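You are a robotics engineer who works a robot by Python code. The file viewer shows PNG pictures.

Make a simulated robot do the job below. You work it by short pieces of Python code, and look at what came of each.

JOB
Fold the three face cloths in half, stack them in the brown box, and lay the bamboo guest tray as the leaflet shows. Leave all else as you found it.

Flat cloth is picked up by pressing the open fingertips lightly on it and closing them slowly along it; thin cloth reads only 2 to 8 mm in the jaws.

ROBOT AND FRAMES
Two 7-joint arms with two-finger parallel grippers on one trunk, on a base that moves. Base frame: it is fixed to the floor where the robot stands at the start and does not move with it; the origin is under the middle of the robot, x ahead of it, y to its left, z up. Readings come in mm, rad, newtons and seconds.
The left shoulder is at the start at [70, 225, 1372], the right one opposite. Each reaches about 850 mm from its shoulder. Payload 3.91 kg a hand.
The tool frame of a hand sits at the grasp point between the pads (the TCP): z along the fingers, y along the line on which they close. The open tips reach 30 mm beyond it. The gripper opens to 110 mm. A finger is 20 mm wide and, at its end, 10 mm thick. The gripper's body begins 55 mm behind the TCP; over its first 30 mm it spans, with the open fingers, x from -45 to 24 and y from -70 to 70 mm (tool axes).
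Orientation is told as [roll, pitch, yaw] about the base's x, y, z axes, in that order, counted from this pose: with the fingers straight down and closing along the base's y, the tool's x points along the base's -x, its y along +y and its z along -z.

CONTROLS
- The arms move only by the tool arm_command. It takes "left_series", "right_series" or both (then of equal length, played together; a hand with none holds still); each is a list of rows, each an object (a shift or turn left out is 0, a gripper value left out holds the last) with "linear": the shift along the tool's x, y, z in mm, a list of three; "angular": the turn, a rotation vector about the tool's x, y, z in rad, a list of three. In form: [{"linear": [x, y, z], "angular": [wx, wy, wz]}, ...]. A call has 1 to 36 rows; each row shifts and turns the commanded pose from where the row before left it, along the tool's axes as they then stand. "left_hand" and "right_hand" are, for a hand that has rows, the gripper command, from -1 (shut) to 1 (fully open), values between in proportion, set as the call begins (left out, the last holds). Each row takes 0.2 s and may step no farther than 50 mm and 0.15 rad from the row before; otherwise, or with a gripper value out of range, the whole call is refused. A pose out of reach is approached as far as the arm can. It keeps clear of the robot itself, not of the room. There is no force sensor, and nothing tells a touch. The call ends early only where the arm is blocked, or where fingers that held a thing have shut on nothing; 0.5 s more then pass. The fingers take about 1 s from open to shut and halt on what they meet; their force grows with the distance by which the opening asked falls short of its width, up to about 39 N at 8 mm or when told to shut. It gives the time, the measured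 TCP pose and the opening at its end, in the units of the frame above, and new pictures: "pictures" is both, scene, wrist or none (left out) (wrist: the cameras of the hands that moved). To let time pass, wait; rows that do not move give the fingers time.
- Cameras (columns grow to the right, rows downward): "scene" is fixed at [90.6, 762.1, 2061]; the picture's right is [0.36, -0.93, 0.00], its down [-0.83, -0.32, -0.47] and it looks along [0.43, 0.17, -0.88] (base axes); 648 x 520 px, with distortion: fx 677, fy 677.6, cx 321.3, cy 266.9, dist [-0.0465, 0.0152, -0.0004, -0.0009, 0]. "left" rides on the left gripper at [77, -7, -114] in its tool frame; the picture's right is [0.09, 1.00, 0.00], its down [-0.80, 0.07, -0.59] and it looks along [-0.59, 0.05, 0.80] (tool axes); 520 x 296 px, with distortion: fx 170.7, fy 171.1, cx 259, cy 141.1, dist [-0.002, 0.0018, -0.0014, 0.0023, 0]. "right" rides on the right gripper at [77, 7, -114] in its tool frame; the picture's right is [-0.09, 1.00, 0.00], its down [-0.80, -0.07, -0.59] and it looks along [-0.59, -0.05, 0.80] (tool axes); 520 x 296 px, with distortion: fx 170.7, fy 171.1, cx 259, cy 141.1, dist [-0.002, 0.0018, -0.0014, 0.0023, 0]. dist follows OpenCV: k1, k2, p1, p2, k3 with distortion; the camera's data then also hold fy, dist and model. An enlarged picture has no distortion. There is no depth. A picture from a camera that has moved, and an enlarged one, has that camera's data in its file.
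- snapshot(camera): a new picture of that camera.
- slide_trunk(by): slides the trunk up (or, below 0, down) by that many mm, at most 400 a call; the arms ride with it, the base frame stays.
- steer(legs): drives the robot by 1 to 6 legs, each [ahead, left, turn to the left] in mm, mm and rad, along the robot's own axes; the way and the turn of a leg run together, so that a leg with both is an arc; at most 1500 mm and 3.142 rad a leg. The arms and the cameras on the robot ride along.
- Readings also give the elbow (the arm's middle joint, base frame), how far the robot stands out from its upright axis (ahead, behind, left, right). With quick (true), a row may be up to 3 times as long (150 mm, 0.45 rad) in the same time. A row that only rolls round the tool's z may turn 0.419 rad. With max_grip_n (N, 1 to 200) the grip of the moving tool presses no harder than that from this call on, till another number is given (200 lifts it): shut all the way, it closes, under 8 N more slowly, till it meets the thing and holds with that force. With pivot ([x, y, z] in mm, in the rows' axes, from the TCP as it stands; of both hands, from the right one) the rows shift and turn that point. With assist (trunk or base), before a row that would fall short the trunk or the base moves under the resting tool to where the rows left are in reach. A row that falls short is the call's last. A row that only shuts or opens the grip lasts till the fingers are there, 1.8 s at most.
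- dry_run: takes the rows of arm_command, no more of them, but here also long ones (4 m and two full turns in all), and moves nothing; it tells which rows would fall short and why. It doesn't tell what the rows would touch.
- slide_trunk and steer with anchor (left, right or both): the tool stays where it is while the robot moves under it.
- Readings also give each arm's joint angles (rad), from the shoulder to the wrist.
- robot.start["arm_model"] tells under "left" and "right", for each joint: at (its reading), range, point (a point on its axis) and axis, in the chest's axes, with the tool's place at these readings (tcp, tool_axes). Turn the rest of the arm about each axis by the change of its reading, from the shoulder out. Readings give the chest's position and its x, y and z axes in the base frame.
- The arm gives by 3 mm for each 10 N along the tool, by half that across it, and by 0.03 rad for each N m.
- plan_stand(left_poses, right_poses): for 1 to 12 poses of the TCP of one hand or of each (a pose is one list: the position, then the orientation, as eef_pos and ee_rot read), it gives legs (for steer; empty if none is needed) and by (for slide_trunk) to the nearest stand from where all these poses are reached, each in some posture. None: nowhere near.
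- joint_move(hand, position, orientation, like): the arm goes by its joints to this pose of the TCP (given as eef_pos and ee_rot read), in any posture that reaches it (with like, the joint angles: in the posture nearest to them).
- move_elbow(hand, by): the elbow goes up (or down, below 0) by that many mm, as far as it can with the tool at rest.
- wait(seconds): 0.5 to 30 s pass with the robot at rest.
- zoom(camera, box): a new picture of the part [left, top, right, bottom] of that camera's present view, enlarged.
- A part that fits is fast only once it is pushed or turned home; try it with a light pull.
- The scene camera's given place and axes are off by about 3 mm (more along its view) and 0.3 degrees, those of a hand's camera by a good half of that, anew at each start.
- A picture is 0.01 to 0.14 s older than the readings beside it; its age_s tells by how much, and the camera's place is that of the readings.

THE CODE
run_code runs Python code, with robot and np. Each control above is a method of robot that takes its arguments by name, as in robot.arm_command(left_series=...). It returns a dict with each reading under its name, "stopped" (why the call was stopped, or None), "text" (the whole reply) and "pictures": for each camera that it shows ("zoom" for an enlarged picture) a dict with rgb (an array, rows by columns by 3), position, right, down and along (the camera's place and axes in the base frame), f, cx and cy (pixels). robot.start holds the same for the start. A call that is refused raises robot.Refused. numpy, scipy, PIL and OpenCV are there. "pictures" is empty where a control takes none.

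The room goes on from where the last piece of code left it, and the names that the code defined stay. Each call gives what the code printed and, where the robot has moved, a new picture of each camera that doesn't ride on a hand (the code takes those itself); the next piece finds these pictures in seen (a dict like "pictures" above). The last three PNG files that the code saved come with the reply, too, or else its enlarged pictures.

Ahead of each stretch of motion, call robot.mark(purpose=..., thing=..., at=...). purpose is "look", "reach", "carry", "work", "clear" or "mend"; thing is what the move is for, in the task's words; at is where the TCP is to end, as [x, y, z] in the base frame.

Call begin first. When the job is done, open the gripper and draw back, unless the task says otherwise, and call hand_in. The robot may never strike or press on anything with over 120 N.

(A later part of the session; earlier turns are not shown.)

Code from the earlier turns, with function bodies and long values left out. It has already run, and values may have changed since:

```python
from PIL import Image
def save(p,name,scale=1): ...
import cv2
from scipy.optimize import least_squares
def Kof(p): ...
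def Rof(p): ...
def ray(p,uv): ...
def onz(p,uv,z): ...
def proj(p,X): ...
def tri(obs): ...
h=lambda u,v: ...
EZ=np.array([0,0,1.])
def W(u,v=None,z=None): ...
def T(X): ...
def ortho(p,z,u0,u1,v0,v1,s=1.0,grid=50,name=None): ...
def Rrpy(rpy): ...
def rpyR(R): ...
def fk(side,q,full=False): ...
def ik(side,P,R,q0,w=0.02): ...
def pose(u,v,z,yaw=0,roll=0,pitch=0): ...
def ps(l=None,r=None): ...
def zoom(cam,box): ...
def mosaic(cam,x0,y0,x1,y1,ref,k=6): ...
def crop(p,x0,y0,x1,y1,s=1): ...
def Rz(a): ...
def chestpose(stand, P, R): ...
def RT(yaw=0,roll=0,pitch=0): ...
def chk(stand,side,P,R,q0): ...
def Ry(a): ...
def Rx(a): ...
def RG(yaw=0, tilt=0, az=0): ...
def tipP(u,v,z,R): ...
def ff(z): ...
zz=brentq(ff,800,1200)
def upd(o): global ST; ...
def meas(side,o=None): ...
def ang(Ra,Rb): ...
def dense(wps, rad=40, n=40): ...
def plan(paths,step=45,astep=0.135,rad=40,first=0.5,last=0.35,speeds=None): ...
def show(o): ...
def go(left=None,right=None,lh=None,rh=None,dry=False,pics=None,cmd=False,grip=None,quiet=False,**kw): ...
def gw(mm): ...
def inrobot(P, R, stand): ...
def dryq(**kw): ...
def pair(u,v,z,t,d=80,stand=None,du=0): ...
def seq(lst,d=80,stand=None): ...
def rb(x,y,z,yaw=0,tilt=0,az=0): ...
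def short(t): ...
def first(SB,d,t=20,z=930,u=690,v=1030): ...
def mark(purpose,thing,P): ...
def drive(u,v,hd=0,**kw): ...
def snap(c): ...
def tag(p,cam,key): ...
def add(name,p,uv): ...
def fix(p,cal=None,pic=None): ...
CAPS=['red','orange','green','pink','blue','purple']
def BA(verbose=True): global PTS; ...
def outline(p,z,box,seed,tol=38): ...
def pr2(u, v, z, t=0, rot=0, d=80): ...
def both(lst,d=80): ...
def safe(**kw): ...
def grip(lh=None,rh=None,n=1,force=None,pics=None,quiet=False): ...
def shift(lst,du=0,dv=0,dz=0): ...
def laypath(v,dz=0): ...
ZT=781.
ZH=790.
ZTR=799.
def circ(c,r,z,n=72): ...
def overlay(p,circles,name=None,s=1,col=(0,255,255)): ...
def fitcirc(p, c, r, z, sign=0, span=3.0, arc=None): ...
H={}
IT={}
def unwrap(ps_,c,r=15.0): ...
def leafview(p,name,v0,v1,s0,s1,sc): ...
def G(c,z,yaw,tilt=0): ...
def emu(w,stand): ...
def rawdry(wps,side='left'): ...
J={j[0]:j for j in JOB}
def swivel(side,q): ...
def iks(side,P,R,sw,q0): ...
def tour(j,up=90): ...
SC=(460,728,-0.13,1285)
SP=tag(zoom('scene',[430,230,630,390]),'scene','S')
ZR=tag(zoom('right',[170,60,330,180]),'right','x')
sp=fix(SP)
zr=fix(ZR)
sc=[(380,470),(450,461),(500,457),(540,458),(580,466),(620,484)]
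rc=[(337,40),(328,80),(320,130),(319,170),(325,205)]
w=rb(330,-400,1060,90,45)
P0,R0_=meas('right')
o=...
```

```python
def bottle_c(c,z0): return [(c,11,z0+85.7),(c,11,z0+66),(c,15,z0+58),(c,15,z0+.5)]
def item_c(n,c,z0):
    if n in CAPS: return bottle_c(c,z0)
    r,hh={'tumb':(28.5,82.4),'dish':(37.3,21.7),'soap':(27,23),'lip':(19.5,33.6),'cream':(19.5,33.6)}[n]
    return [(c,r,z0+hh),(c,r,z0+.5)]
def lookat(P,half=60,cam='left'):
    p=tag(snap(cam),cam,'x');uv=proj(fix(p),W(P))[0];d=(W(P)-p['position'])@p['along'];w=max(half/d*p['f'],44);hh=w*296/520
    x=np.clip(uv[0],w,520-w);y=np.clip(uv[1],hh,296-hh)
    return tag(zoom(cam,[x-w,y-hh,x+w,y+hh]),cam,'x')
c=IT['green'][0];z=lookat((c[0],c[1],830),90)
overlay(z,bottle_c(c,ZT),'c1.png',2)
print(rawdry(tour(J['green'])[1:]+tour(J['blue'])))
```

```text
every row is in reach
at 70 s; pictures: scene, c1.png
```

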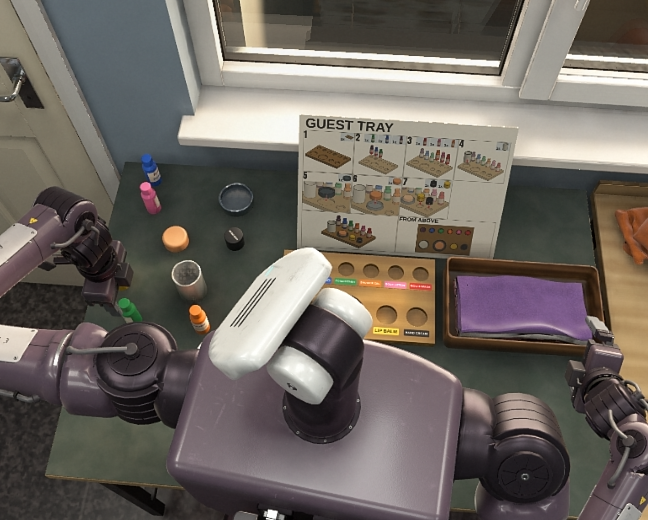

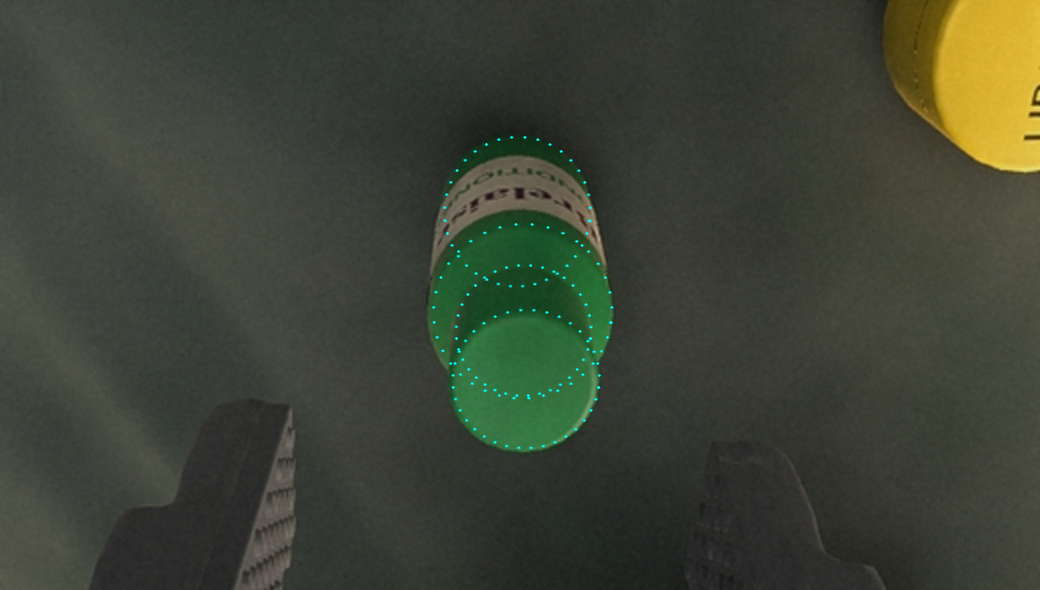

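```python
HOLD={}
def take(n,force=12):
    o=grip(-1,force=force,quiet=True)
    P,R=meas('left');c=np.r_[IT[n][0],ZT];d=R.T@(c-P)
    # the jaws centre it along tool y at the height of the pads
    zc=np.r_[IT[n][0],P[2]-15];dy=(R.T@(zc-P))[1];d[1]-=dy
    HOLD.update(n=n,d=d,R=R,ax=R.T@EZ)
    print('width',o['left_width'],'foot in tool',d.round(1),'dy',round(dy,1));return o
def held():
    P,R=meas('left');return P+R@HOLD['d'],R@HOLD['ax']
def setpose(c,z,dyaw):
    R=Rz(np.radians(dyaw))@HOLD['R'];return np.array([c[0],c[1],z])-R@HOLD['d'],R
def check(hole,name='c1.png',half=55):
    f,ax=held();c,r=H[hole];print('foot',f.round(1),'off',(f[:2]-c).round(1),'lean',np.degrees(ax[:2]).round(2))
    z=lookat((c[0],c[1],ZTR+8),half)
    im=overlay(z,[(c,r,ZTR)],None,2,(0,255,255));z2=dict(z);
    q=fix(z)
    for cc,rr,zz in item_c(HOLD['n'],f,f[2])[-1:]:
        for a in ((proj(q,circ(cc,rr,zz))+.5)*2-.5)[::2]: cv2.circle(im,tuple(int(round(x*16)) for x in a),14,(255,0,255),-1,cv2.LINE_AA,4)
    Image.fromarray(im).save(name);return z
n='green';c=IT[n][0]
mark('reach','green bottle',(c[0],c[1],836))
o=safe(left=[G(c,885,-90),G(c,836,-90)],speeds=[30,22],rad=10)
o=take(n)
if 26<o['left_width']<33:
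    k=H['h3'][0];mark('carry','green bottle',setpose(k,ZH,82)[0])
    o=safe(left=[setpose(c,ZT+30,0),setpose(c+[3,-10],ZT+104,5),setpose(k+[-15,45],ZT+104,72),setpose(k,ZTR+35,82),setpose(k,ZTR+8,82)],speeds=[22,38,45,35,18],rad=[10,30,40,12])
    if o: z=check('h3')
```

```text
stopped: None clock 71.7
left [ 824.4 1128.   834.6] w 52.2 err [ 0.2  0.3 -1.4] 0.005 q [ 1.26  1.53 -1.92  1.83 -0.94 -0.18  0.38] elbow [ 617. 1230. 1270.]
right [732.8 284.2 971.7] w 110.0  q [-0.76  0.25  0.89  2.37 -1.07 -0.48 -0.63] elbow [ 297.  426. 1069.]
base [455.5 726.6] -0.128 chest z 1285.1
width 29.5 foot in tool [-0.2  0.1 54.2] dy -0.3
stopped: None clock 78.7
left [963.9 702.5 860.6] w 29.5 err [-0.3  0.4 -0.6] 0.004 q [ 1.41  0.22 -1.88  1.25 -1.19 -0.05  2.61] elbow [ 848.  945. 1232.]
right [732.4 282.8 971.5] w 110.0  q [-0.76  0.25  0.89  2.37 -1.08 -0.48 -0.64] elbow [ 296.  427. 1070.]
base [455.5 726.6] -0.128 chest z 1285.4
foot [964.4 702.4 806.4] off [-0.1  0.4] lean [-0.17  0.02]
at 79 s; pictures: scene, c1.png
```

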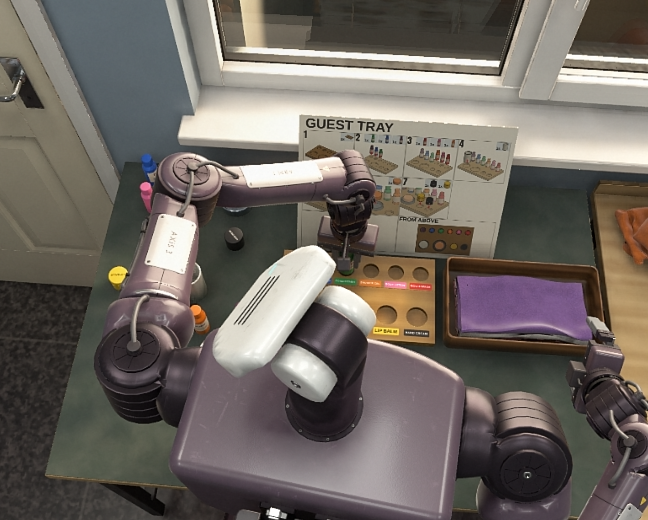

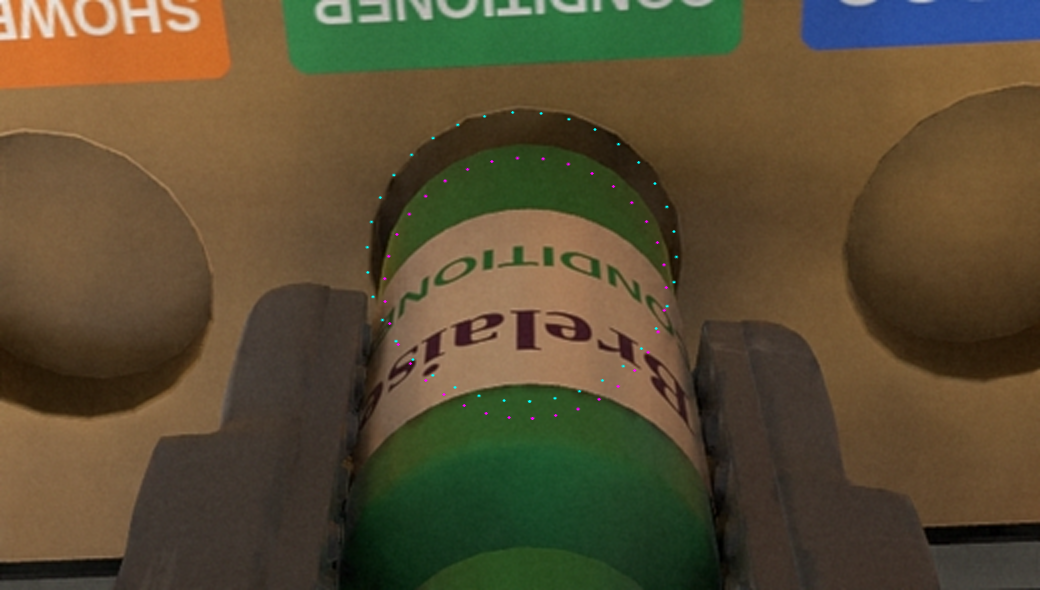

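```python
def arcfit(p,c,r,z,span=2.2,half=65,dbg=None):
    q=fix(p);g=cv2.GaussianBlur(p['rgb'].astype(np.float32),(0,0),0.8);c=np.array(c[:2],float);cam=T(q['position']);a0=np.arctan2(cam[1]-c[1],cam[0]-c[0])
    for it in range(2):
        rs=np.arange(-span,span+.01,.05)+r;P=[];w=[]
        for t in a0+np.radians(np.linspace(-half,half,45)):
            uv=proj(q,[W(c[0]+x*np.cos(t),c[1]+x*np.sin(t),z) for x in rs]).astype(np.float32)
            v=cv2.remap(g,uv[None,:,0],uv[None,:,1],cv2.INTER_LINEAR)[0];dg=np.linalg.norm(v[8:]-v[:-8],axis=1);k=dg.argmax()
            P.append(c+rs[k+4]*np.array([np.cos(t),np.sin(t)]));w.append(min(dg[k],15)/15)
        P=np.array(P);w=np.array(w);s=least_squares(lambda x:w*(np.linalg.norm(P-x,axis=1)-r),c,loss='cauchy',f_scale=.2);c=s.x;span=.9
    return c,np.median(np.abs(np.linalg.norm(P-c,axis=1)-r))
def seeoff(z,hole):
    f,ax=held();c,r=H[hole];rr=item_c(HOLD['n'],f,f[2])[-1][1]
    ch,e1=arcfit(z,c,r,ZTR,1.2);cf,e2=arcfit(z,f,rr,f[2]+.7,1.8)
    print('seen: hole',(ch-c).round(2),round(e1,2),'foot',(cf-f[:2]).round(2),round(e2,2),'-> aim shift',((ch-c)-(cf-f[:2])).round(2));return (ch-c)-(cf-f[:2])
s=seeoff(z,'h3')
def seat(hole,dyaw,sh,thing,zf=ZH+.3):
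    k=H[hole][0]+np.array(sh);mark('carry',thing,setpose(k,zf,dyaw)[0]);f,_=held()
    o=safe(left=[setpose(k,max(f[2]-3,zf),dyaw),setpose(k,zf,dyaw)],speeds=[5,8],rad=0,quiet=True,first=1,last=.6)
    f,ax=held();print('seated foot',f.round(1),'off',(f[:2]-k).round(1),'dz',round(f[2]-zf,1));return f[2]-zf
dz=seat('h3',82,[0.9,0],'green bottle')
save(lookat((964,702,805),60),'c1.png',1.5)
```

```text
seen: hole [-0.25  0.53] 0.05 foot [-1.46  0.26] 0.03 -> aim shift [1.2  0.27]
seated foot [965.  702.2 791.1] off [-0.4  0.2] dz 0.8
at 80 s; pictures: scene, c1.png
```

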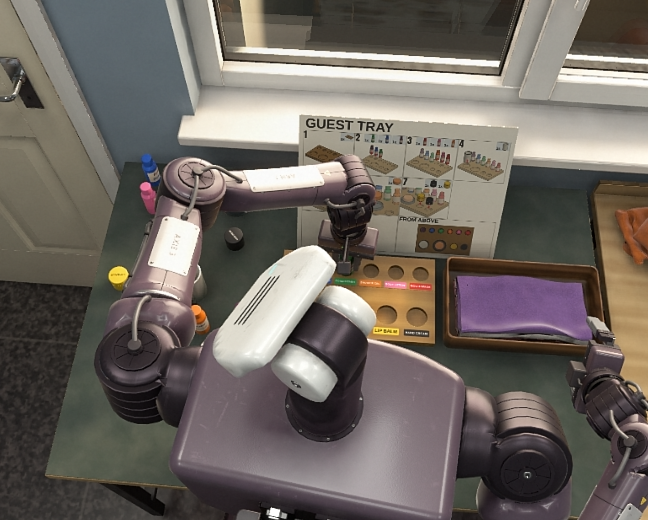

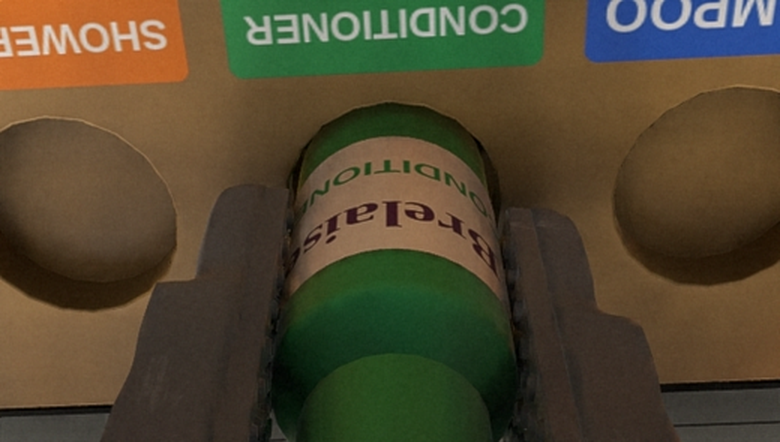

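```python
WORLD={n:[np.array(IT[n][0]),ZT] for n in IT}
DIM={**{n:(15,86) for n in CAPS},'tumb':(28.5,82.5),'dish':(37.3,22),'soap':(27,26),'lip':(19.5,34),'cream':(19.5,34)}
def boxpts(x0,x1,y0,y1,z0,z1,d=7):
    g=np.stack(np.meshgrid(*[np.linspace(a,b,max(2,int(abs(b-a)/d)+1)) for a,b in((x0,x1),(y0,y1),(z0,z1))],indexing='ij'),-1)
    m=np.ones(g.shape[:3],bool);m[1:-1,1:-1,1:-1]=False;return g[m]
def gpts(w):
    F=np.vstack([boxpts(-10,10,s*w/2,s*(w/2+11),15,30,5) for s in(1,-1)]+[boxpts(-10,10,s*w/2,s*(w/2+18),-55,15) for s in(1,-1)])
    B=np.vstack([boxpts(-45,24,-70,70,-85,-55,10),boxpts(-62,32,-72,72,-140,-85,14),boxpts(55,105,-30,16,-140,-98,12),boxpts(-65,65,-65,65,-255,-140,22)])
    return F,B
def dbox(X,lo,hi): 
    d=np.maximum(np.maximum(np.array(lo)-X,X-np.array(hi)),0);return np.linalg.norm(d,axis=1)
def envd(X,skip=()):
    D={'wall':1238-X[:,0],'sill':dbox(X,(1184,-999,900),(1300,1075,932)),'box':dbox(X,(808,186,700),(990,499,841)),'tray':dbox(X,(811,514,700),(1002,837,799)),'table':X[:,2]-ZT}
    a=np.radians(30.3);s=(X[:,0]-1014)*np.sin(a)+(X[:,2]-782)*np.cos(a);t=(X[:,0]-1014)*np.cos(a)-(X[:,2]-782)*np.sin(a)
    D['leaflet']=dbox(np.c_[s,X[:,1],t],(0,383,0),(303,812,60))
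    for n,(c,z0) in WORLD.items():
        r,hh=DIM[n];rho=np.linalg.norm(X[:,:2]-c,axis=1)
        f=lambda r,top:np.hypot(np.maximum(rho-r,0),np.maximum(X[:,2]-top,0))
        D[n]=np.minimum(f(15,z0+65),f(11,z0+86)) if n in CAPS else f(r,z0+hh)
    return {k:v.min() for k,v in D.items() if k not in skip}
def clearance(wps,w,skip=(),rad=40,carry=None,lim=22):
    P,R,t=dense([meas('left')]+wps,rad,16);F,B=gpts(w);best={}
    parts={'fing':F,'body':B}
    if carry:
        r,hh=DIM[carry];a=np.linspace(0,2*np.pi,24);ring=np.c_[r*np.cos(a),r*np.sin(a),0*a]
        parts['load']=HOLD['d']+np.vstack([ring,ring*.5,ring+[0,0,hh*.6]])@HOLD['R']
    for p,r_,ti in zip(P,R,t):
        for nm,X in parts.items():
            for k,d in envd(p+X@r_.T,skip).items():
                if d<best.get((nm,k),(lim,))[0]: best[(nm,k)]=(round(float(d),1),round(float(ti),1))
    print('clearance:',best)
WORLD['green']=[H['h3'][0],ZH]
c=IT['blue'][0];P0,R0_=meas('left')
wps=[(P0+[0,0,80],R0_),G((1010,900),950,0,14),G(c+[-28,-8],925,10,28),G(c+[-8,-1.5],880,10,28),G(c,838,10,28)];rad=[20,80,40,15]
clearance(wps,50,rad=rad);print(rawdry(wps))
```

```text
clearance: {('fing', 'tray'): (16.3, 0.0), ('fing', 'green'): (9.8, 0.5), ('fing', 'blue'): (9.9, 4.1), ('body', 'sill'): (5.7, 5.0), ('body', 'pink'): (18.4, 5.0)}
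every row is in reach
at 80 s; pictures: scene
```

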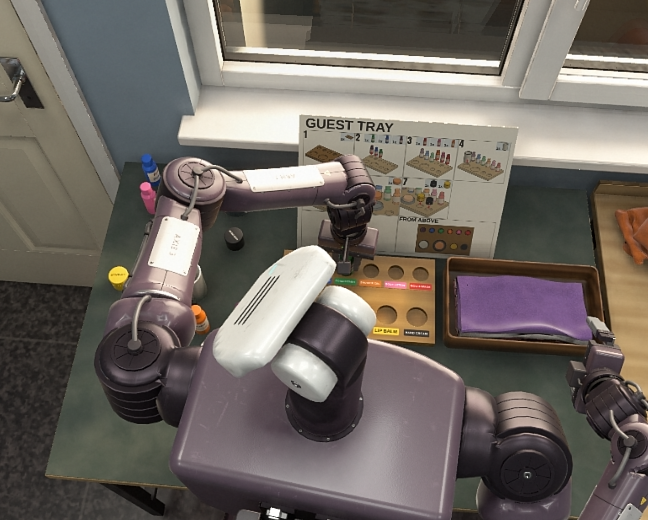

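```python
Y0=-2
wps=[(P0+[0,0,80],R0_),G((1010,900),950,-4,14),G(c+[-28,0],925,Y0,28),G(c+[-8,0],880,Y0,28),G(c,838,Y0,28)]
clearance(wps,50,rad=rad)
k=H['h2'][0]
t=rawdry(wps+[G(c,940,Y0,28),G(k,945,Y0-91,28),G(k,847,Y0-91,28),G(k,930,Y0-91,28)]+tour(J['purple']));print(t)
if 'every' in t:
    mark('clear','green bottle',P0+[0,0,80]);grip(gw(50),force=200,quiet=True)
    mark('reach','blue bottle',wps[-1][0])
    o=safe(left=wps,rad=rad,speeds=[32,45,45,30,18])
    z=lookat((c[0],c[1],815),70);overlay(z,bottle_c(c,ZT),'c1.png',2)
    save(zoom('scene',[270,225,420,345]),'c2.png',1.3)
```

```text
clearance: {('fing', 'tray'): (16.3, 0.0), ('fing', 'green'): (9.8, 0.5), ('fing', 'blue'): (9.8, 4.1), ('body', 'sill'): (5.9, 5.0), ('body', 'pink'): (17.4, 5.0)}
every row is in reach
stopped: None clock 85.6
left [1167.8 1150.3  838.2] w 49.5 err [-1.9 -0.3  0.2] 0.004 q [ 1.24  0.77 -1.9   0.63 -0.53  0.22  1.77] elbow [ 789. 1105. 1206.]
right [732.7 284.2 972. ] w 110.0  q [-0.76  0.25  0.89  2.37 -1.07 -0.48 -0.64] elbow [ 296.  427. 1070.]
base [455.5 726.6] -0.128 chest z 1286.1
at 86 s; pictures: scene, c1.png, c2.png
```

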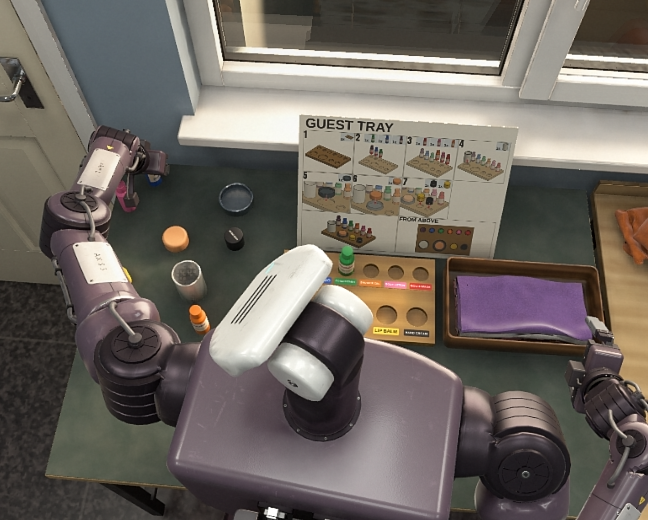

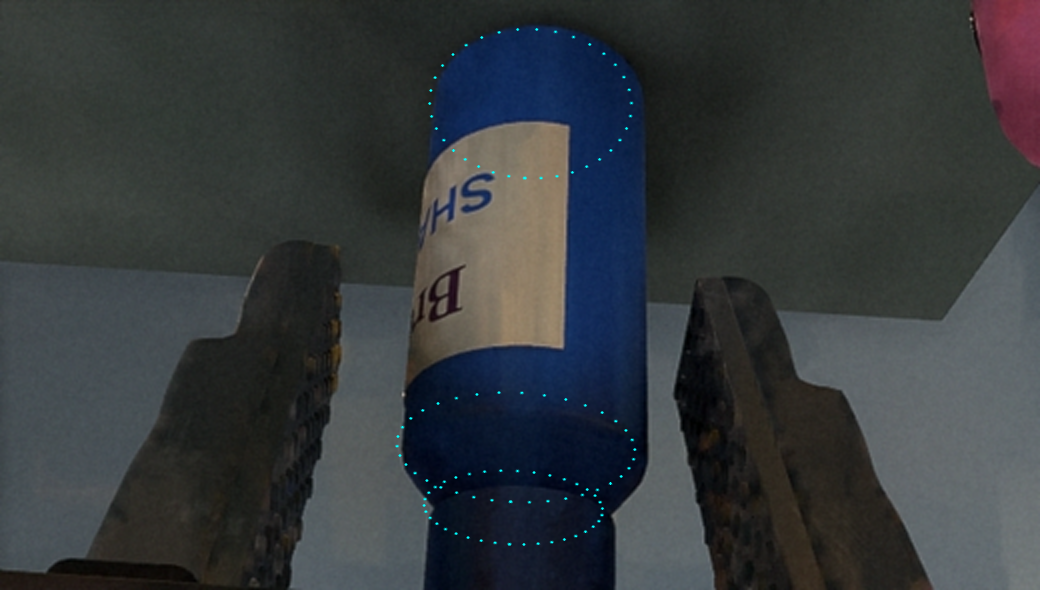

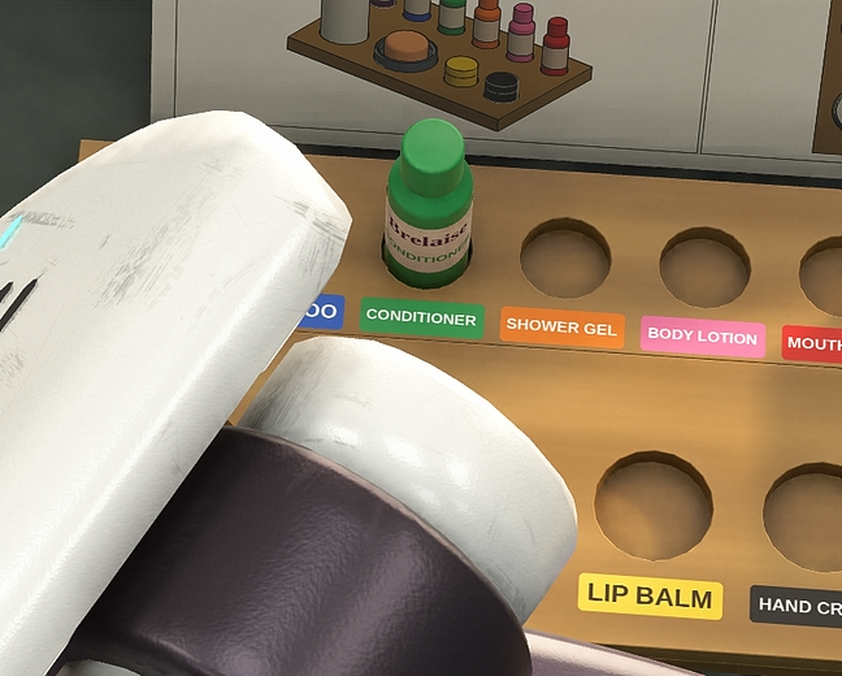

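```python
n='blue';o=take(n)
if 26<o['left_width']<33:
    k=H['h2'][0];D=-91
    wps=[setpose(c+[-2,0],ZT+30,0),setpose(c+[-22,-8],ZT+104,-3),setpose(k+[8,50],ZT+100,D+10),setpose(k,ZTR+35,D),setpose(k,ZTR+8,D)];rad=[10,30,40,12]
    clearance(wps,30,skip=(n,),rad=rad,carry=n)
    mark('carry','blue bottle',setpose(k,ZH,D)[0])
    o=safe(left=wps,speeds=[22,38,45,35,18],rad=rad)
    if o: z=check('h2');s=seeoff(z,'h2')
```

```text
width 29.5 foot in tool [25.5  0.1 51.3] dy 0.2
clearance: {('body', 'sill'): (6.7, 0.0), ('body', 'pink'): (16.4, 0.0), ('load', 'table'): (0.0, 0.0), ('fing', 'green'): (18.0, 4.5), ('load', 'green'): (22.0, 5.0), ('load', 'tray'): (8.0, 5.0)}
stopped: None clock 92.3
left [965.1 754.9 863.7] w 29.5 err [ 0.3 -0.5 -0.6] 0.004 q [ 1.47  0.65 -2.05  1.54 -0.63  0.21  0.99] elbow [ 818. 1074. 1250.]
right [732.5 283.2 971.6] w 110.0  q [-0.76  0.25  0.89  2.37 -1.08 -0.48 -0.63] elbow [ 296.  427. 1069.]
base [455.5 726.6] -0.128 chest z 1284.8
foot [964.8 753.6 806.4] off [ 0.1 -0.3] lean [ 0.14 -0.18]
seen: hole [ 0.15 -0.38] 0.07 foot [ 0.9 -0. ] 0.04 -> aim shift [-0.76 -0.38]
at 92 s; pictures: scene, c1.png
```

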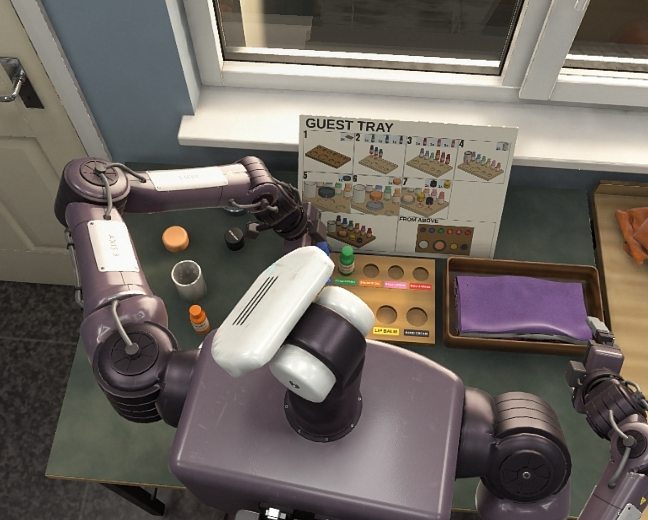

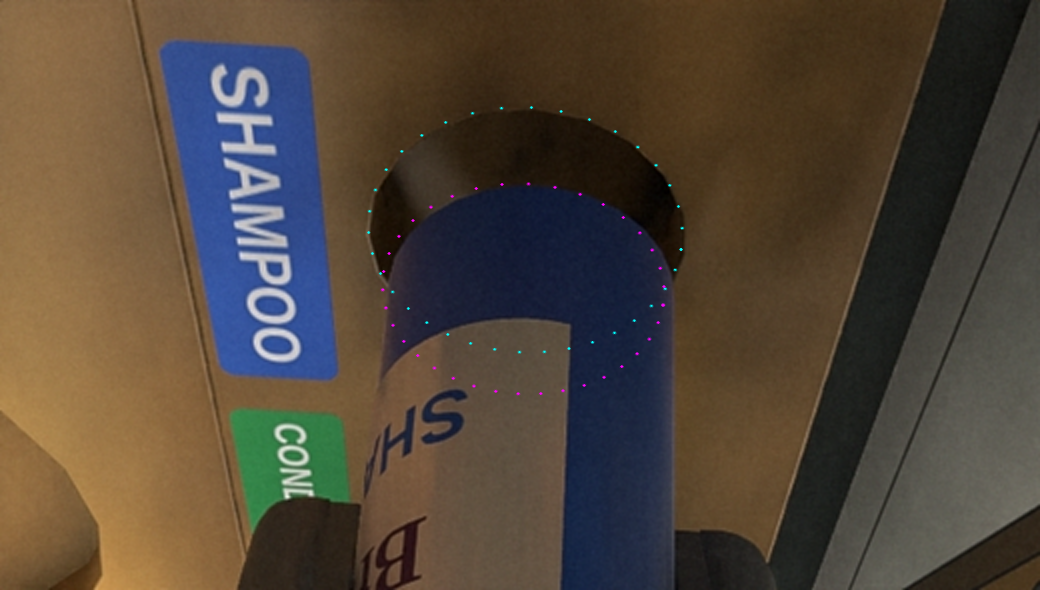

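```python
dz=seat('h2',D,s,'blue bottle')
if abs(dz)<2.5:
    WORLD['blue']=[H['h2'][0],ZH]
    n='purple';c=IT[n][0];P0,R0_=meas('left');Y0=-20
    wps=[(P0+[0,14,72],R0_),G(c+[10,-10],918,Y0-6,3),G(c,885,Y0),G(c,836,Y0)];rad=[25,20,10]
    clearance(wps,50,rad=rad)
    k=H['h1'][0];t=rawdry(wps+[G(c,885,Y0),G(k,900,Y0-100),G(k,845,Y0-100),G(k,920,Y0-100)]);print(t)
    if 'every' in t:
        mark('clear','blue bottle',wps[0][0]);grip(gw(50),force=200,quiet=True)
        mark('reach','purple bottle',wps[-1][0])
        o=safe(left=wps,rad=rad,speeds=[32,45,30,20])
        z=lookat((c[0],c[1],805),70);overlay(z,bottle_c(c,ZT),'c1.png',1.5)
```

```text
seated foot [964.2 753.8 790.8] off [0.3 0.3] dz 0.5
clearance: {('fing', 'tray'): (17.7, 0.0), ('fing', 'blue'): (9.0, 0.5), ('fing', 'purple'): (10.0, 4.0)}
every row is in reach
stopped: None clock 97.8
left [833.7 900.7 836.6] w 49.5 err [0.4 0.5 0.6] 0.006 q [ 1.46  0.92 -2.11  1.98 -1.01 -0.3   2.35] elbow [ 774. 1138. 1251.]
right [732.6 283.6 971.7] w 110.0  q [-0.76  0.25  0.89  2.37 -1.08 -0.48 -0.63] elbow [ 297.  426. 1068.]
base [455.5 726.6] -0.128 chest z 1284.0
at 98 s; pictures: scene, c1.png
```

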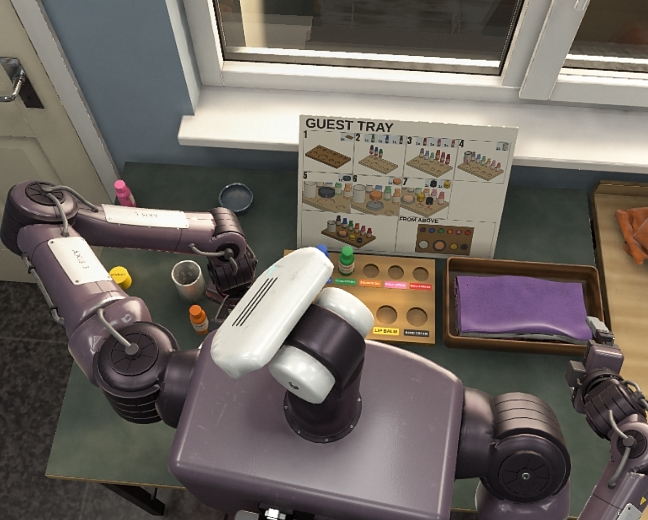

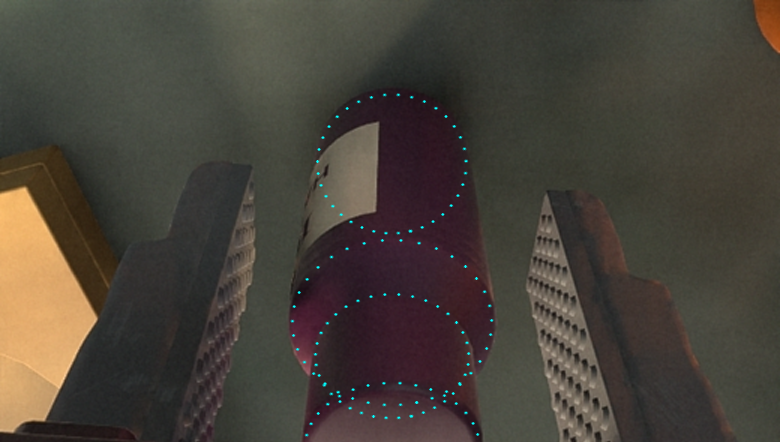

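```python
def transfer(n,hole,D,wps,rad,speeds,thing,w):
    clearance(wps,w,skip=(n,),rad=rad,carry=n)
    mark('carry',thing,setpose(H[hole][0],ZH,D)[0])
    o=safe(left=wps,speeds=speeds,rad=rad)
    if o and not o['stopped']:
        z=check(hole,half=55 if w<45 else 75);return seeoff(z,hole)
o=take(n)
if 26<o['left_width']<33:
    k=H['h1'][0];D=-100
    s=transfer(n,'h1',D,[setpose(c,ZT+22,0),setpose(c+[15,-8],ZT+58,-15),setpose(k+[-8,12],ZTR+38,D+6),setpose(k,ZTR+24,D),setpose(k,ZTR+8,D)],[8,20,14,6],[22,35,40,25,15],'purple bottle',30)
```

```text
width 29.8 foot in tool [-0.1 -0.1 55.9] dy 0.6
clearance: {('load', 'table'): (-0.0, 0.0), ('fing', 'blue'): (19.9, 5.0), ('load', 'tray'): (8.0, 5.0)}
stopped: None clock 103.9
left [964.9 806.1 863.3] w 29.8 err [0.1 0.5 0.4] 0.004 q [ 1.63  0.44 -2.21  1.52 -0.96  0.08  0.7 ] elbow [ 844. 1014. 1290.]
right [732.3 283.  971.4] w 110.0  q [-0.76  0.25  0.89  2.37 -1.08 -0.48 -0.63] elbow [ 296.  427. 1069.]
base [455.5 726.6] -0.128 chest z 1284.9
foot [965.  806.1 807.4] off [0.1 0.3] lean [-0.04  0.16]
seen: hole [ 0.1  -0.64] 0.05 foot [ 1.41 -0.21] 0.05 -> aim shift [-1.31 -0.43]
at 104 s; pictures: scene, c1.png
```

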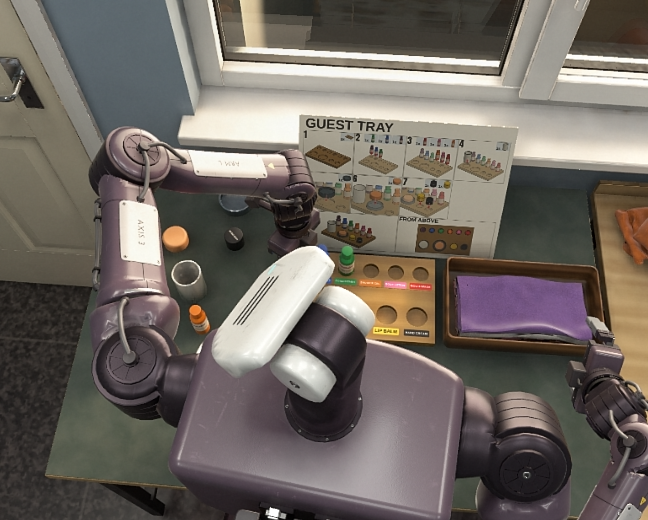

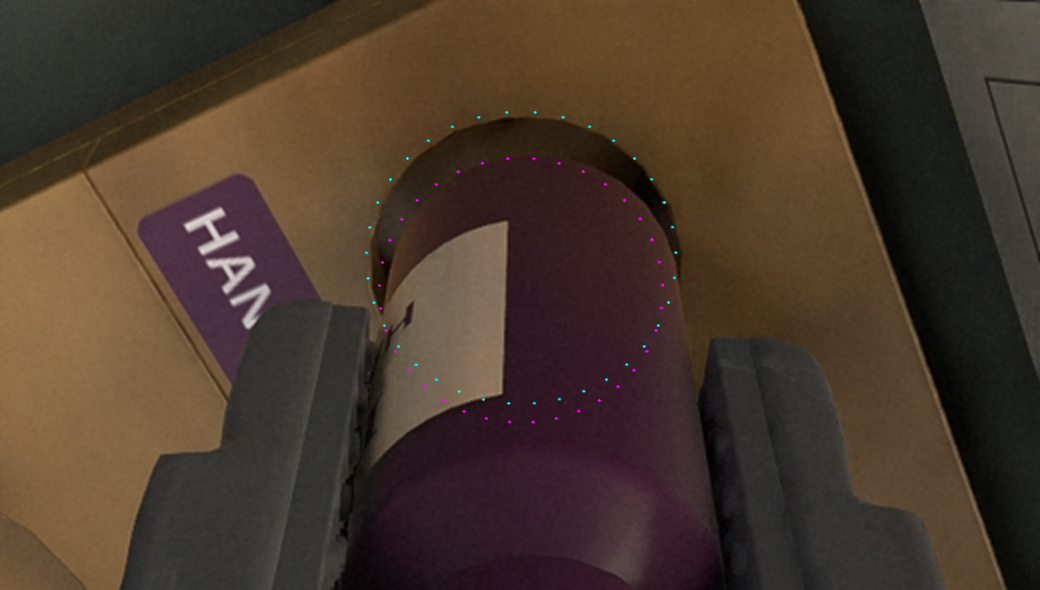

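```python
dz=seat('h1',D,s,'purple bottle')
if abs(dz)<2.5:
    WORLD['purple']=[H['h1'][0],ZH]
    n='red';c=IT[n][0];P0,R0_=meas('left');Y0=-180;TL=22
    wps=[(P0+[0,2,76],R0_),G(c+[45,-4],912,Y0+6,TL-2),G(c+[12,0],880,Y0,TL),G(c,837,Y0,TL)];rad=[25,30,10]
    clearance(wps,50,rad=rad)
    k=H['h6'][0];t=rawdry(wps+[G(c+[20,0],890,Y0,TL),G(k+[-90,20],900,Y0+86,TL),G(k,880,Y0+96,TL),G(k,846,Y0+96,TL),G(k,920,Y0+96,TL)]);print(t)
    if 'every' in t:
        mark('clear','purple bottle',wps[0][0]);grip(gw(48),force=200,quiet=True)
        mark('reach','red bottle',wps[-1][0])
        o=safe(left=wps,rad=rad,speeds=[32,45,30,20])
        if o: z=lookat((c[0],c[1],805),70);overlay(z,bottle_c(c,ZT),'c1.png',1.5)
```

```text
seated foot [963.7 805.8 790.3] off [0.1 0.4] dz -0.0
clearance: {('fing', 'tray'): (17.0, 0.0), ('fing', 'blue'): (19.4, 0.0), ('fing', 'purple'): (8.4, 0.5), ('fing', 'red'): (10.0, 3.1)}
every row is in reach
stopped: None clock 108.9
left [617.9 858.4 836.2] w 47.8 err [-0.1 -1.4 -0.8] 0.007 q [ 1.29  0.76 -2.21  2.25 -1.02 -0.28 -0.07] elbow [ 792. 1102. 1210.]
right [732.4 283.4 971.7] w 110.0  q [-0.76  0.26  0.89  2.37 -1.08 -0.48 -0.63] elbow [ 296.  425. 1068.]
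base [455.5 726.6] -0.128 chest z 1284.1
at 109 s; pictures: scene, c1.png
```

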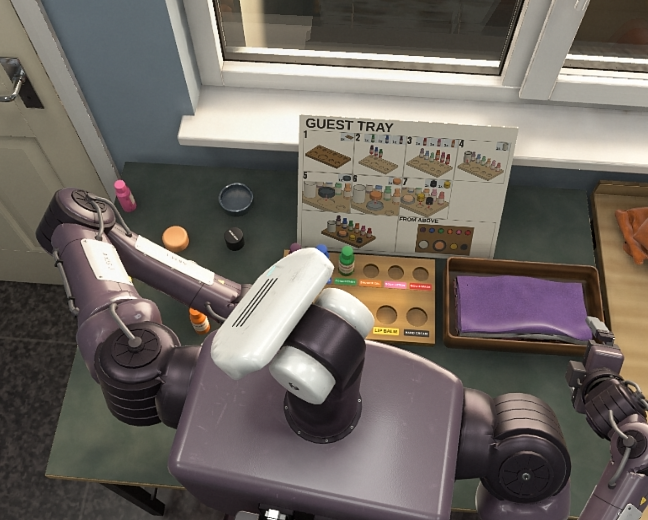

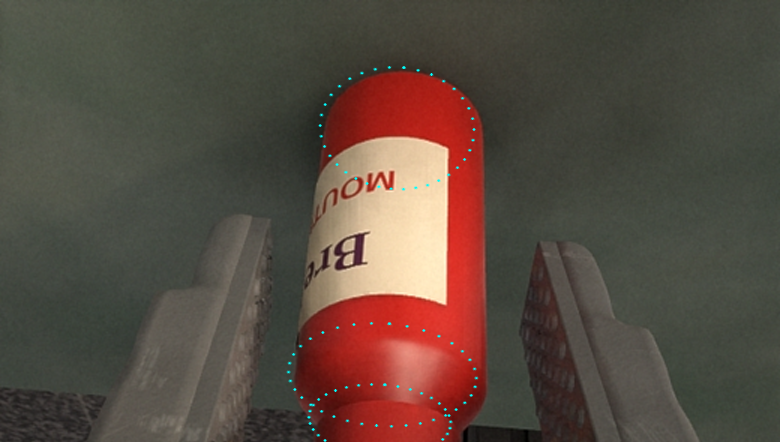

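```python
o=take(n)
if 26<o['left_width']<33:
    k=H['h6'][0];D=96
    s=transfer(n,'h6',D,[setpose(c,ZT+22,0),setpose(c+[30,-25],ZT+62,10),setpose(k+[-50,22],ZTR+48,D-4),setpose(k,ZTR+30,D),setpose(k,ZTR+8,D)],[8,25,30,10],[22,35,45,28,15],'red bottle',30)
```

```text
width 29.5 foot in tool [21.   0.2 51.6] dy -1.2
clearance: {('load', 'table'): (-0.0, 0.0), ('load', 'tray'): (8.0, 5.0)}
stopped: None clock 115.1
left [964.5 544.5 861.4] w 29.5 err [ 0.4 -1.1 -1.3] 0.006 q [ 1.28  0.03 -1.74  1.04 -0.91 -0.02  1.21] elbow [ 835.  890. 1195.]
right [732.3 282.9 971.5] w 110.0  q [-0.76  0.25  0.89  2.37 -1.08 -0.48 -0.63] elbow [ 296.  427. 1069.]
base [455.5 726.6] -0.128 chest z 1284.7
foot [964.1 544.9 805.7] off [ 0.1 -1.1] lean [0.32 0.04]
seen: hole [ 0.45 -0.37] 0.07 foot [ 0.75 -2.02] 0.06 -> aim shift [-0.29  1.65]
at 115 s; pictures: scene, c1.png
```

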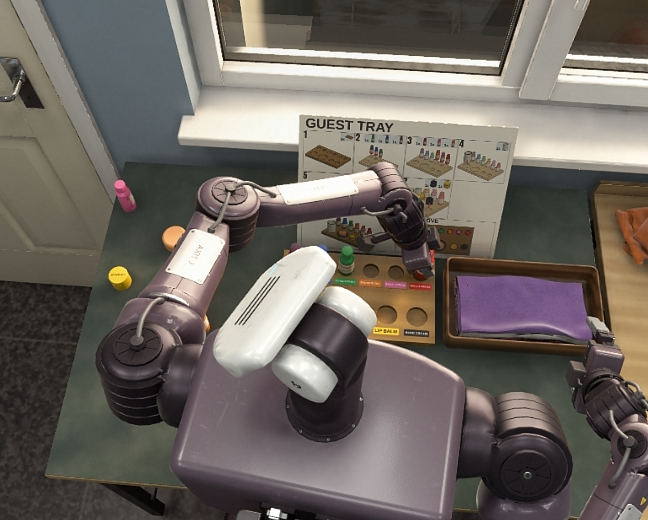

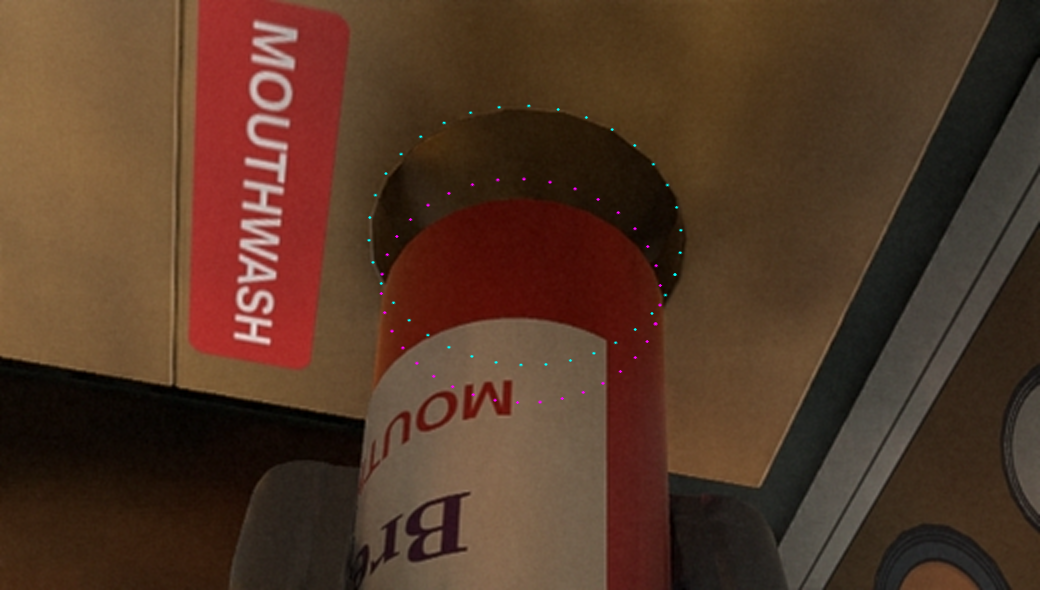

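```python
f,ax=held();z2=lookat((f[0],f[1],f[2]+24),70)
def rewarp(p,ref):
    s_=ref['f']/p['f'];M=np.array([[s_,0,ref['cx']-s_*p['cx']],[0,s_,ref['cy']-s_*p['cy']]])
    return cv2.warpAffine(p['rgb'].astype(np.uint8),M,(520,296))
a=z['rgb'].astype(np.uint8);b=rewarp(z2,z)
Image.fromarray(np.hstack([a[:,170:370],b[:,170:370],(a[:,170:370]//2+b[:,170:370]//2)])).resize((1800,888),Image.LANCZOS).save('c1.png')
zz=lookat((964,546,807),55);print(arcfit(zz,f[:2]+[0,-2.5],15,f[2]+.7,2)[0]-f[:2])
```

```text
Traceback (most recent call last):
  File "code70", line 7, in <module>
    Image.fromarray(np.hstack([a[:,170:370],b[:,170:370],(a[:,170:370]//2+b[:,170:370]//2)])).resize((1800,888),Image.LANCZOS).save('c1.png')
                                                          ~~~~~~~~~~~~~~~^~~~~~~~~~~~~~~~
ValueError: operands could not be broadcast together with shapes (295,200,3) (296,200,3)
at 115 s; pictures: 622_zoom.png
```

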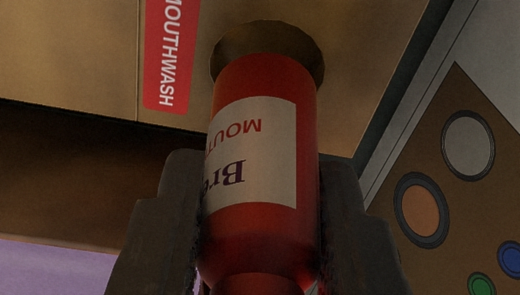

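```python
b=b[:295]
Image.fromarray(np.hstack([a[:,170:370],b[:,170:370],(a[:,170:370]//2+b[:,170:370]//2)])).resize((1800,885),Image.LANCZOS).save('c1.png')
zz=lookat((964,546,807),55);print(arcfit(zz,f[:2]+[0,-2.5],15,f[2]+.7,2)[0]-f[:2])
```

```text
[ 0.74187472 -2.03757738]
at 115 s; pictures: c1.png
```

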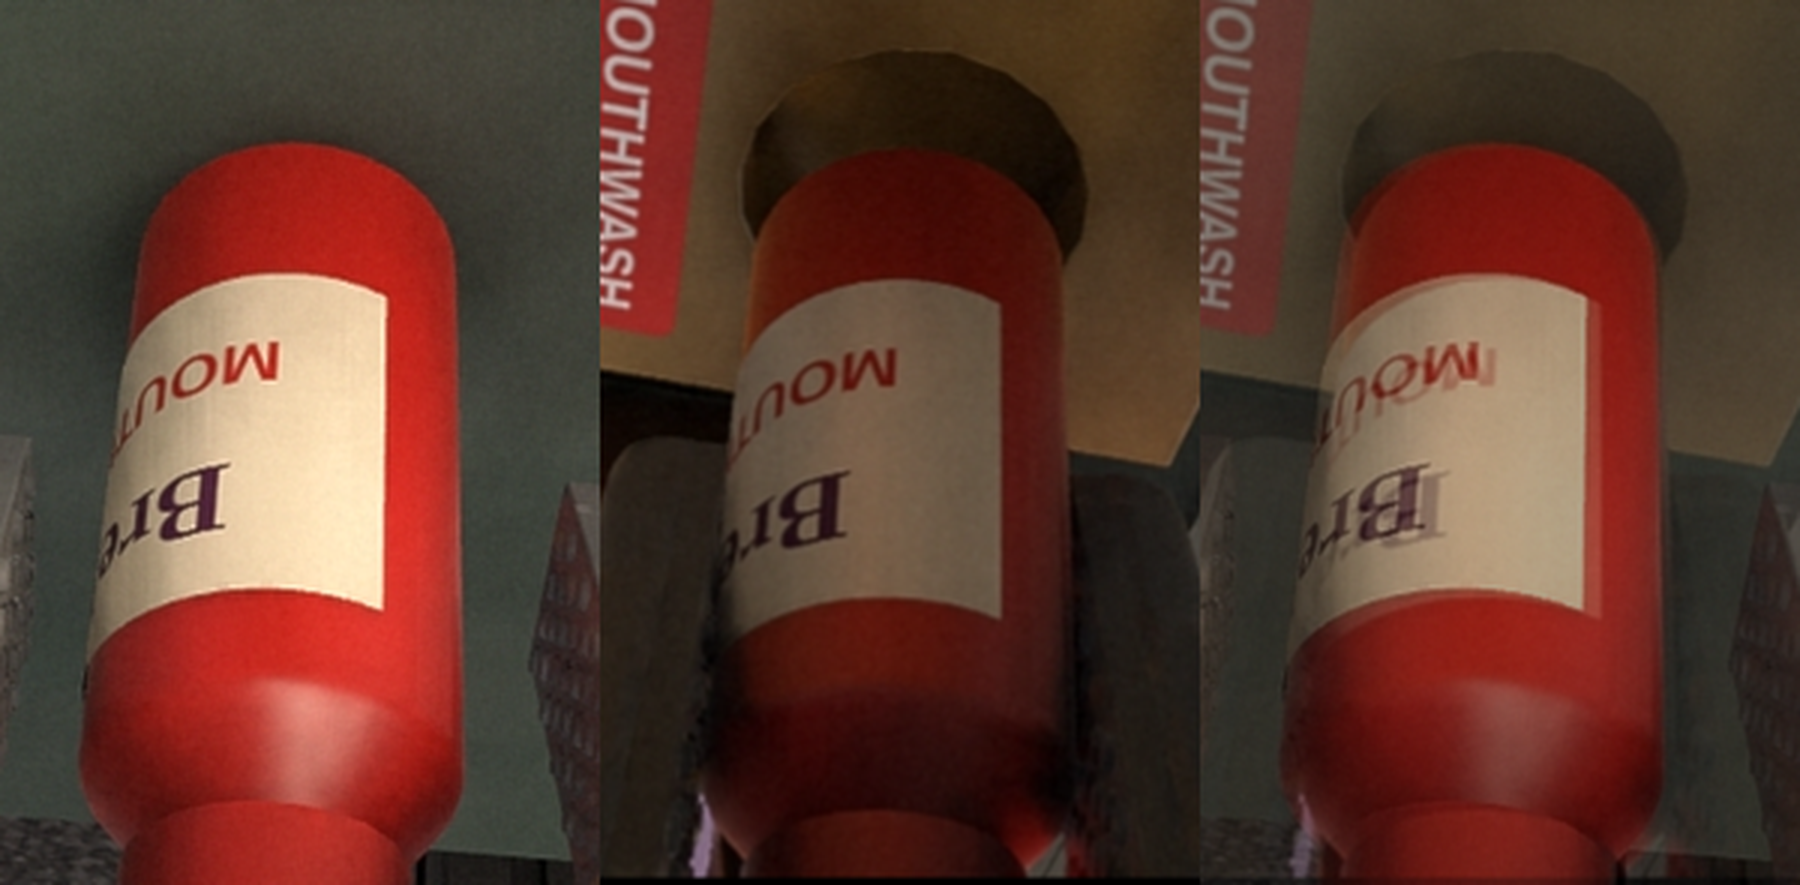

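```python
dz=seat('h6',D,[-0.3,1.1],'red bottle',zf=ZH)
save(lookat((964,546,805),60),'c2.png',1.5)
if abs(dz)<2.5:
    WORLD['red']=[H['h6'][0],ZH]
    n='orange';c=IT[n][0];P0,R0_=meas('left');Y0=-88
    wps=[(P0+[0,12,78],R0_),G(c+[25,-70],922,Y0,3),G(c,895,Y0),G(c,836,Y0)];rad=[25,30,15]
    clearance(wps,48,rad=rad)
    k=H['h4'][0];t=rawdry(wps+[G(c,900,Y0),G(k+[-70,0],900,Y0),G(k,880,Y0),G(k,845,Y0),G(k,920,Y0)]+tour(J['pink']));print(t)
    if 'every' in t:
        mark('clear','red bottle',wps[0][0]);grip(gw(48),force=200,quiet=True)
        mark('reach','orange bottle',wps[-1][0])
        o=safe(left=wps,rad=rad,speeds=[32,45,32,22])
        if o: z=lookat((c[0],c[1],805),70);overlay(z,bottle_c(c,ZT),'c1.png',1.5)
```

```text
seated foot [964.  547.5 790.2] off [0.3 0.5] dz 0.2
clearance: {('fing', 'tray'): (15.3, 0.0), ('fing', 'red'): (8.3, 0.5), ('fing', 'green'): (15.7, 1.4), ('fing', 'orange'): (9.0, 4.0), ('fing', 'tumb'): (14.9, 3.3)}
every row is in reach
stopped: None clock 121.8
left [819.4 986.2 835.4] w 47.5 err [-0.4 -0.8 -0.6] 0.009 q [ 1.28  1.26 -1.94  2.01 -1.   -0.34  0.84] elbow [ 691. 1201. 1247.]
right [732.5 284.  971.9] w 110.0  q [-0.76  0.25  0.89  2.37 -1.08 -0.48 -0.63] elbow [ 297.  426. 1069.]
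base [455.5 726.6] -0.128 chest z 1284.6
at 122 s; pictures: scene, c2.png, c1.png
```

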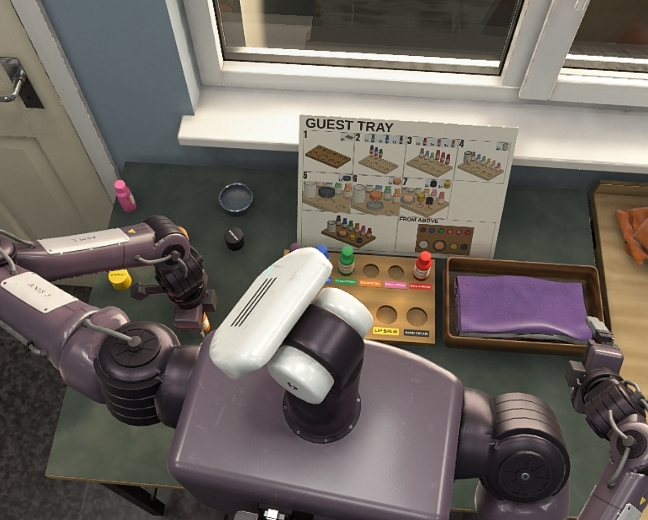

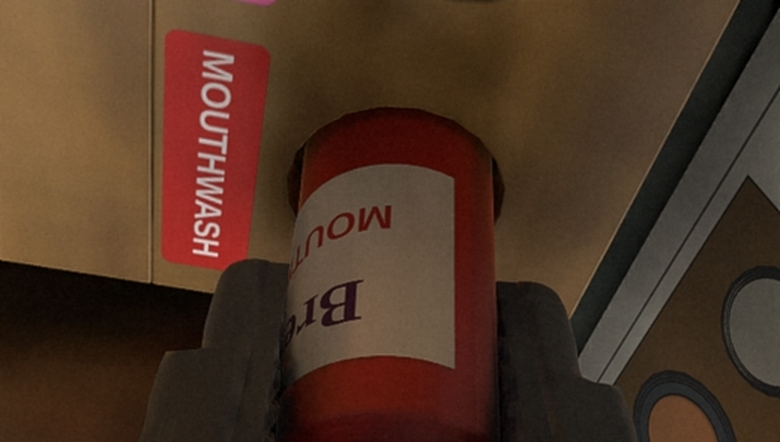

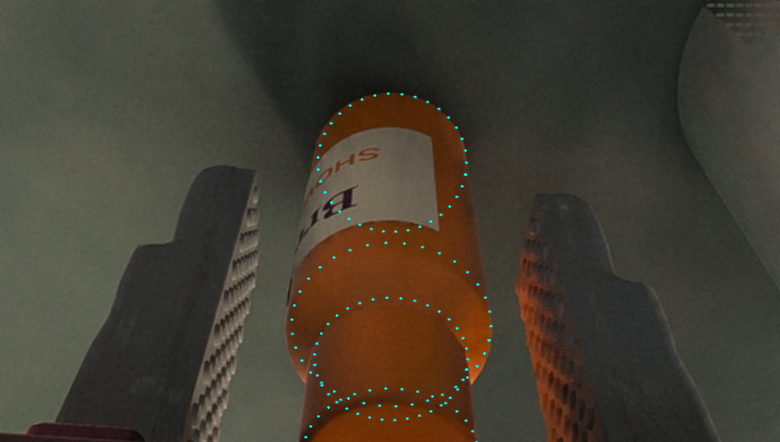

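```python
o=take(n)
if 26<o['left_width']<33:
    k=H['h4'][0];D=0
    s=transfer(n,'h4',D,[setpose(c,ZT+22,0),setpose(c+[2,-40],ZT+62,0),setpose(k+[-85,8],ZTR+45,D),setpose(k,ZTR+30,D),setpose(k,ZTR+8,D)],[8,25,50,10],[22,35,45,30,15],'orange bottle',30)
```

```text
width 29.5 foot in tool [ 1.2  0.  54.4] dy 0.3
clearance: {('load', 'table'): (0.0, 0.0), ('load', 'green'): (21.9, 3.9), ('load', 'tray'): (8.0, 5.0)}
stopped: None clock 127.9
left [963.6 649.2 861. ] w 29.5 err [-0.8  0.3 -0.4] 0.002 q [ 1.43  0.03 -1.92  1.09 -1.18  0.03  1.26] elbow [ 845.  891. 1233.]
right [732.4 282.7 971.4] w 110.0  q [-0.76  0.25  0.9   2.38 -1.08 -0.48 -0.62] elbow [ 296.  426. 1068.]
base [455.5 726.6] -0.128 chest z 1283.0
foot [963.5 650.4 806.6] off [-0.8  0.4] lean [ 0.   -0.11]
seen: hole [ 0.29 -0.52] 0.15 foot [ 0.65 -0.15] 0.04 -> aim shift [-0.36 -0.37]
at 128 s; pictures: scene, c1.png
```

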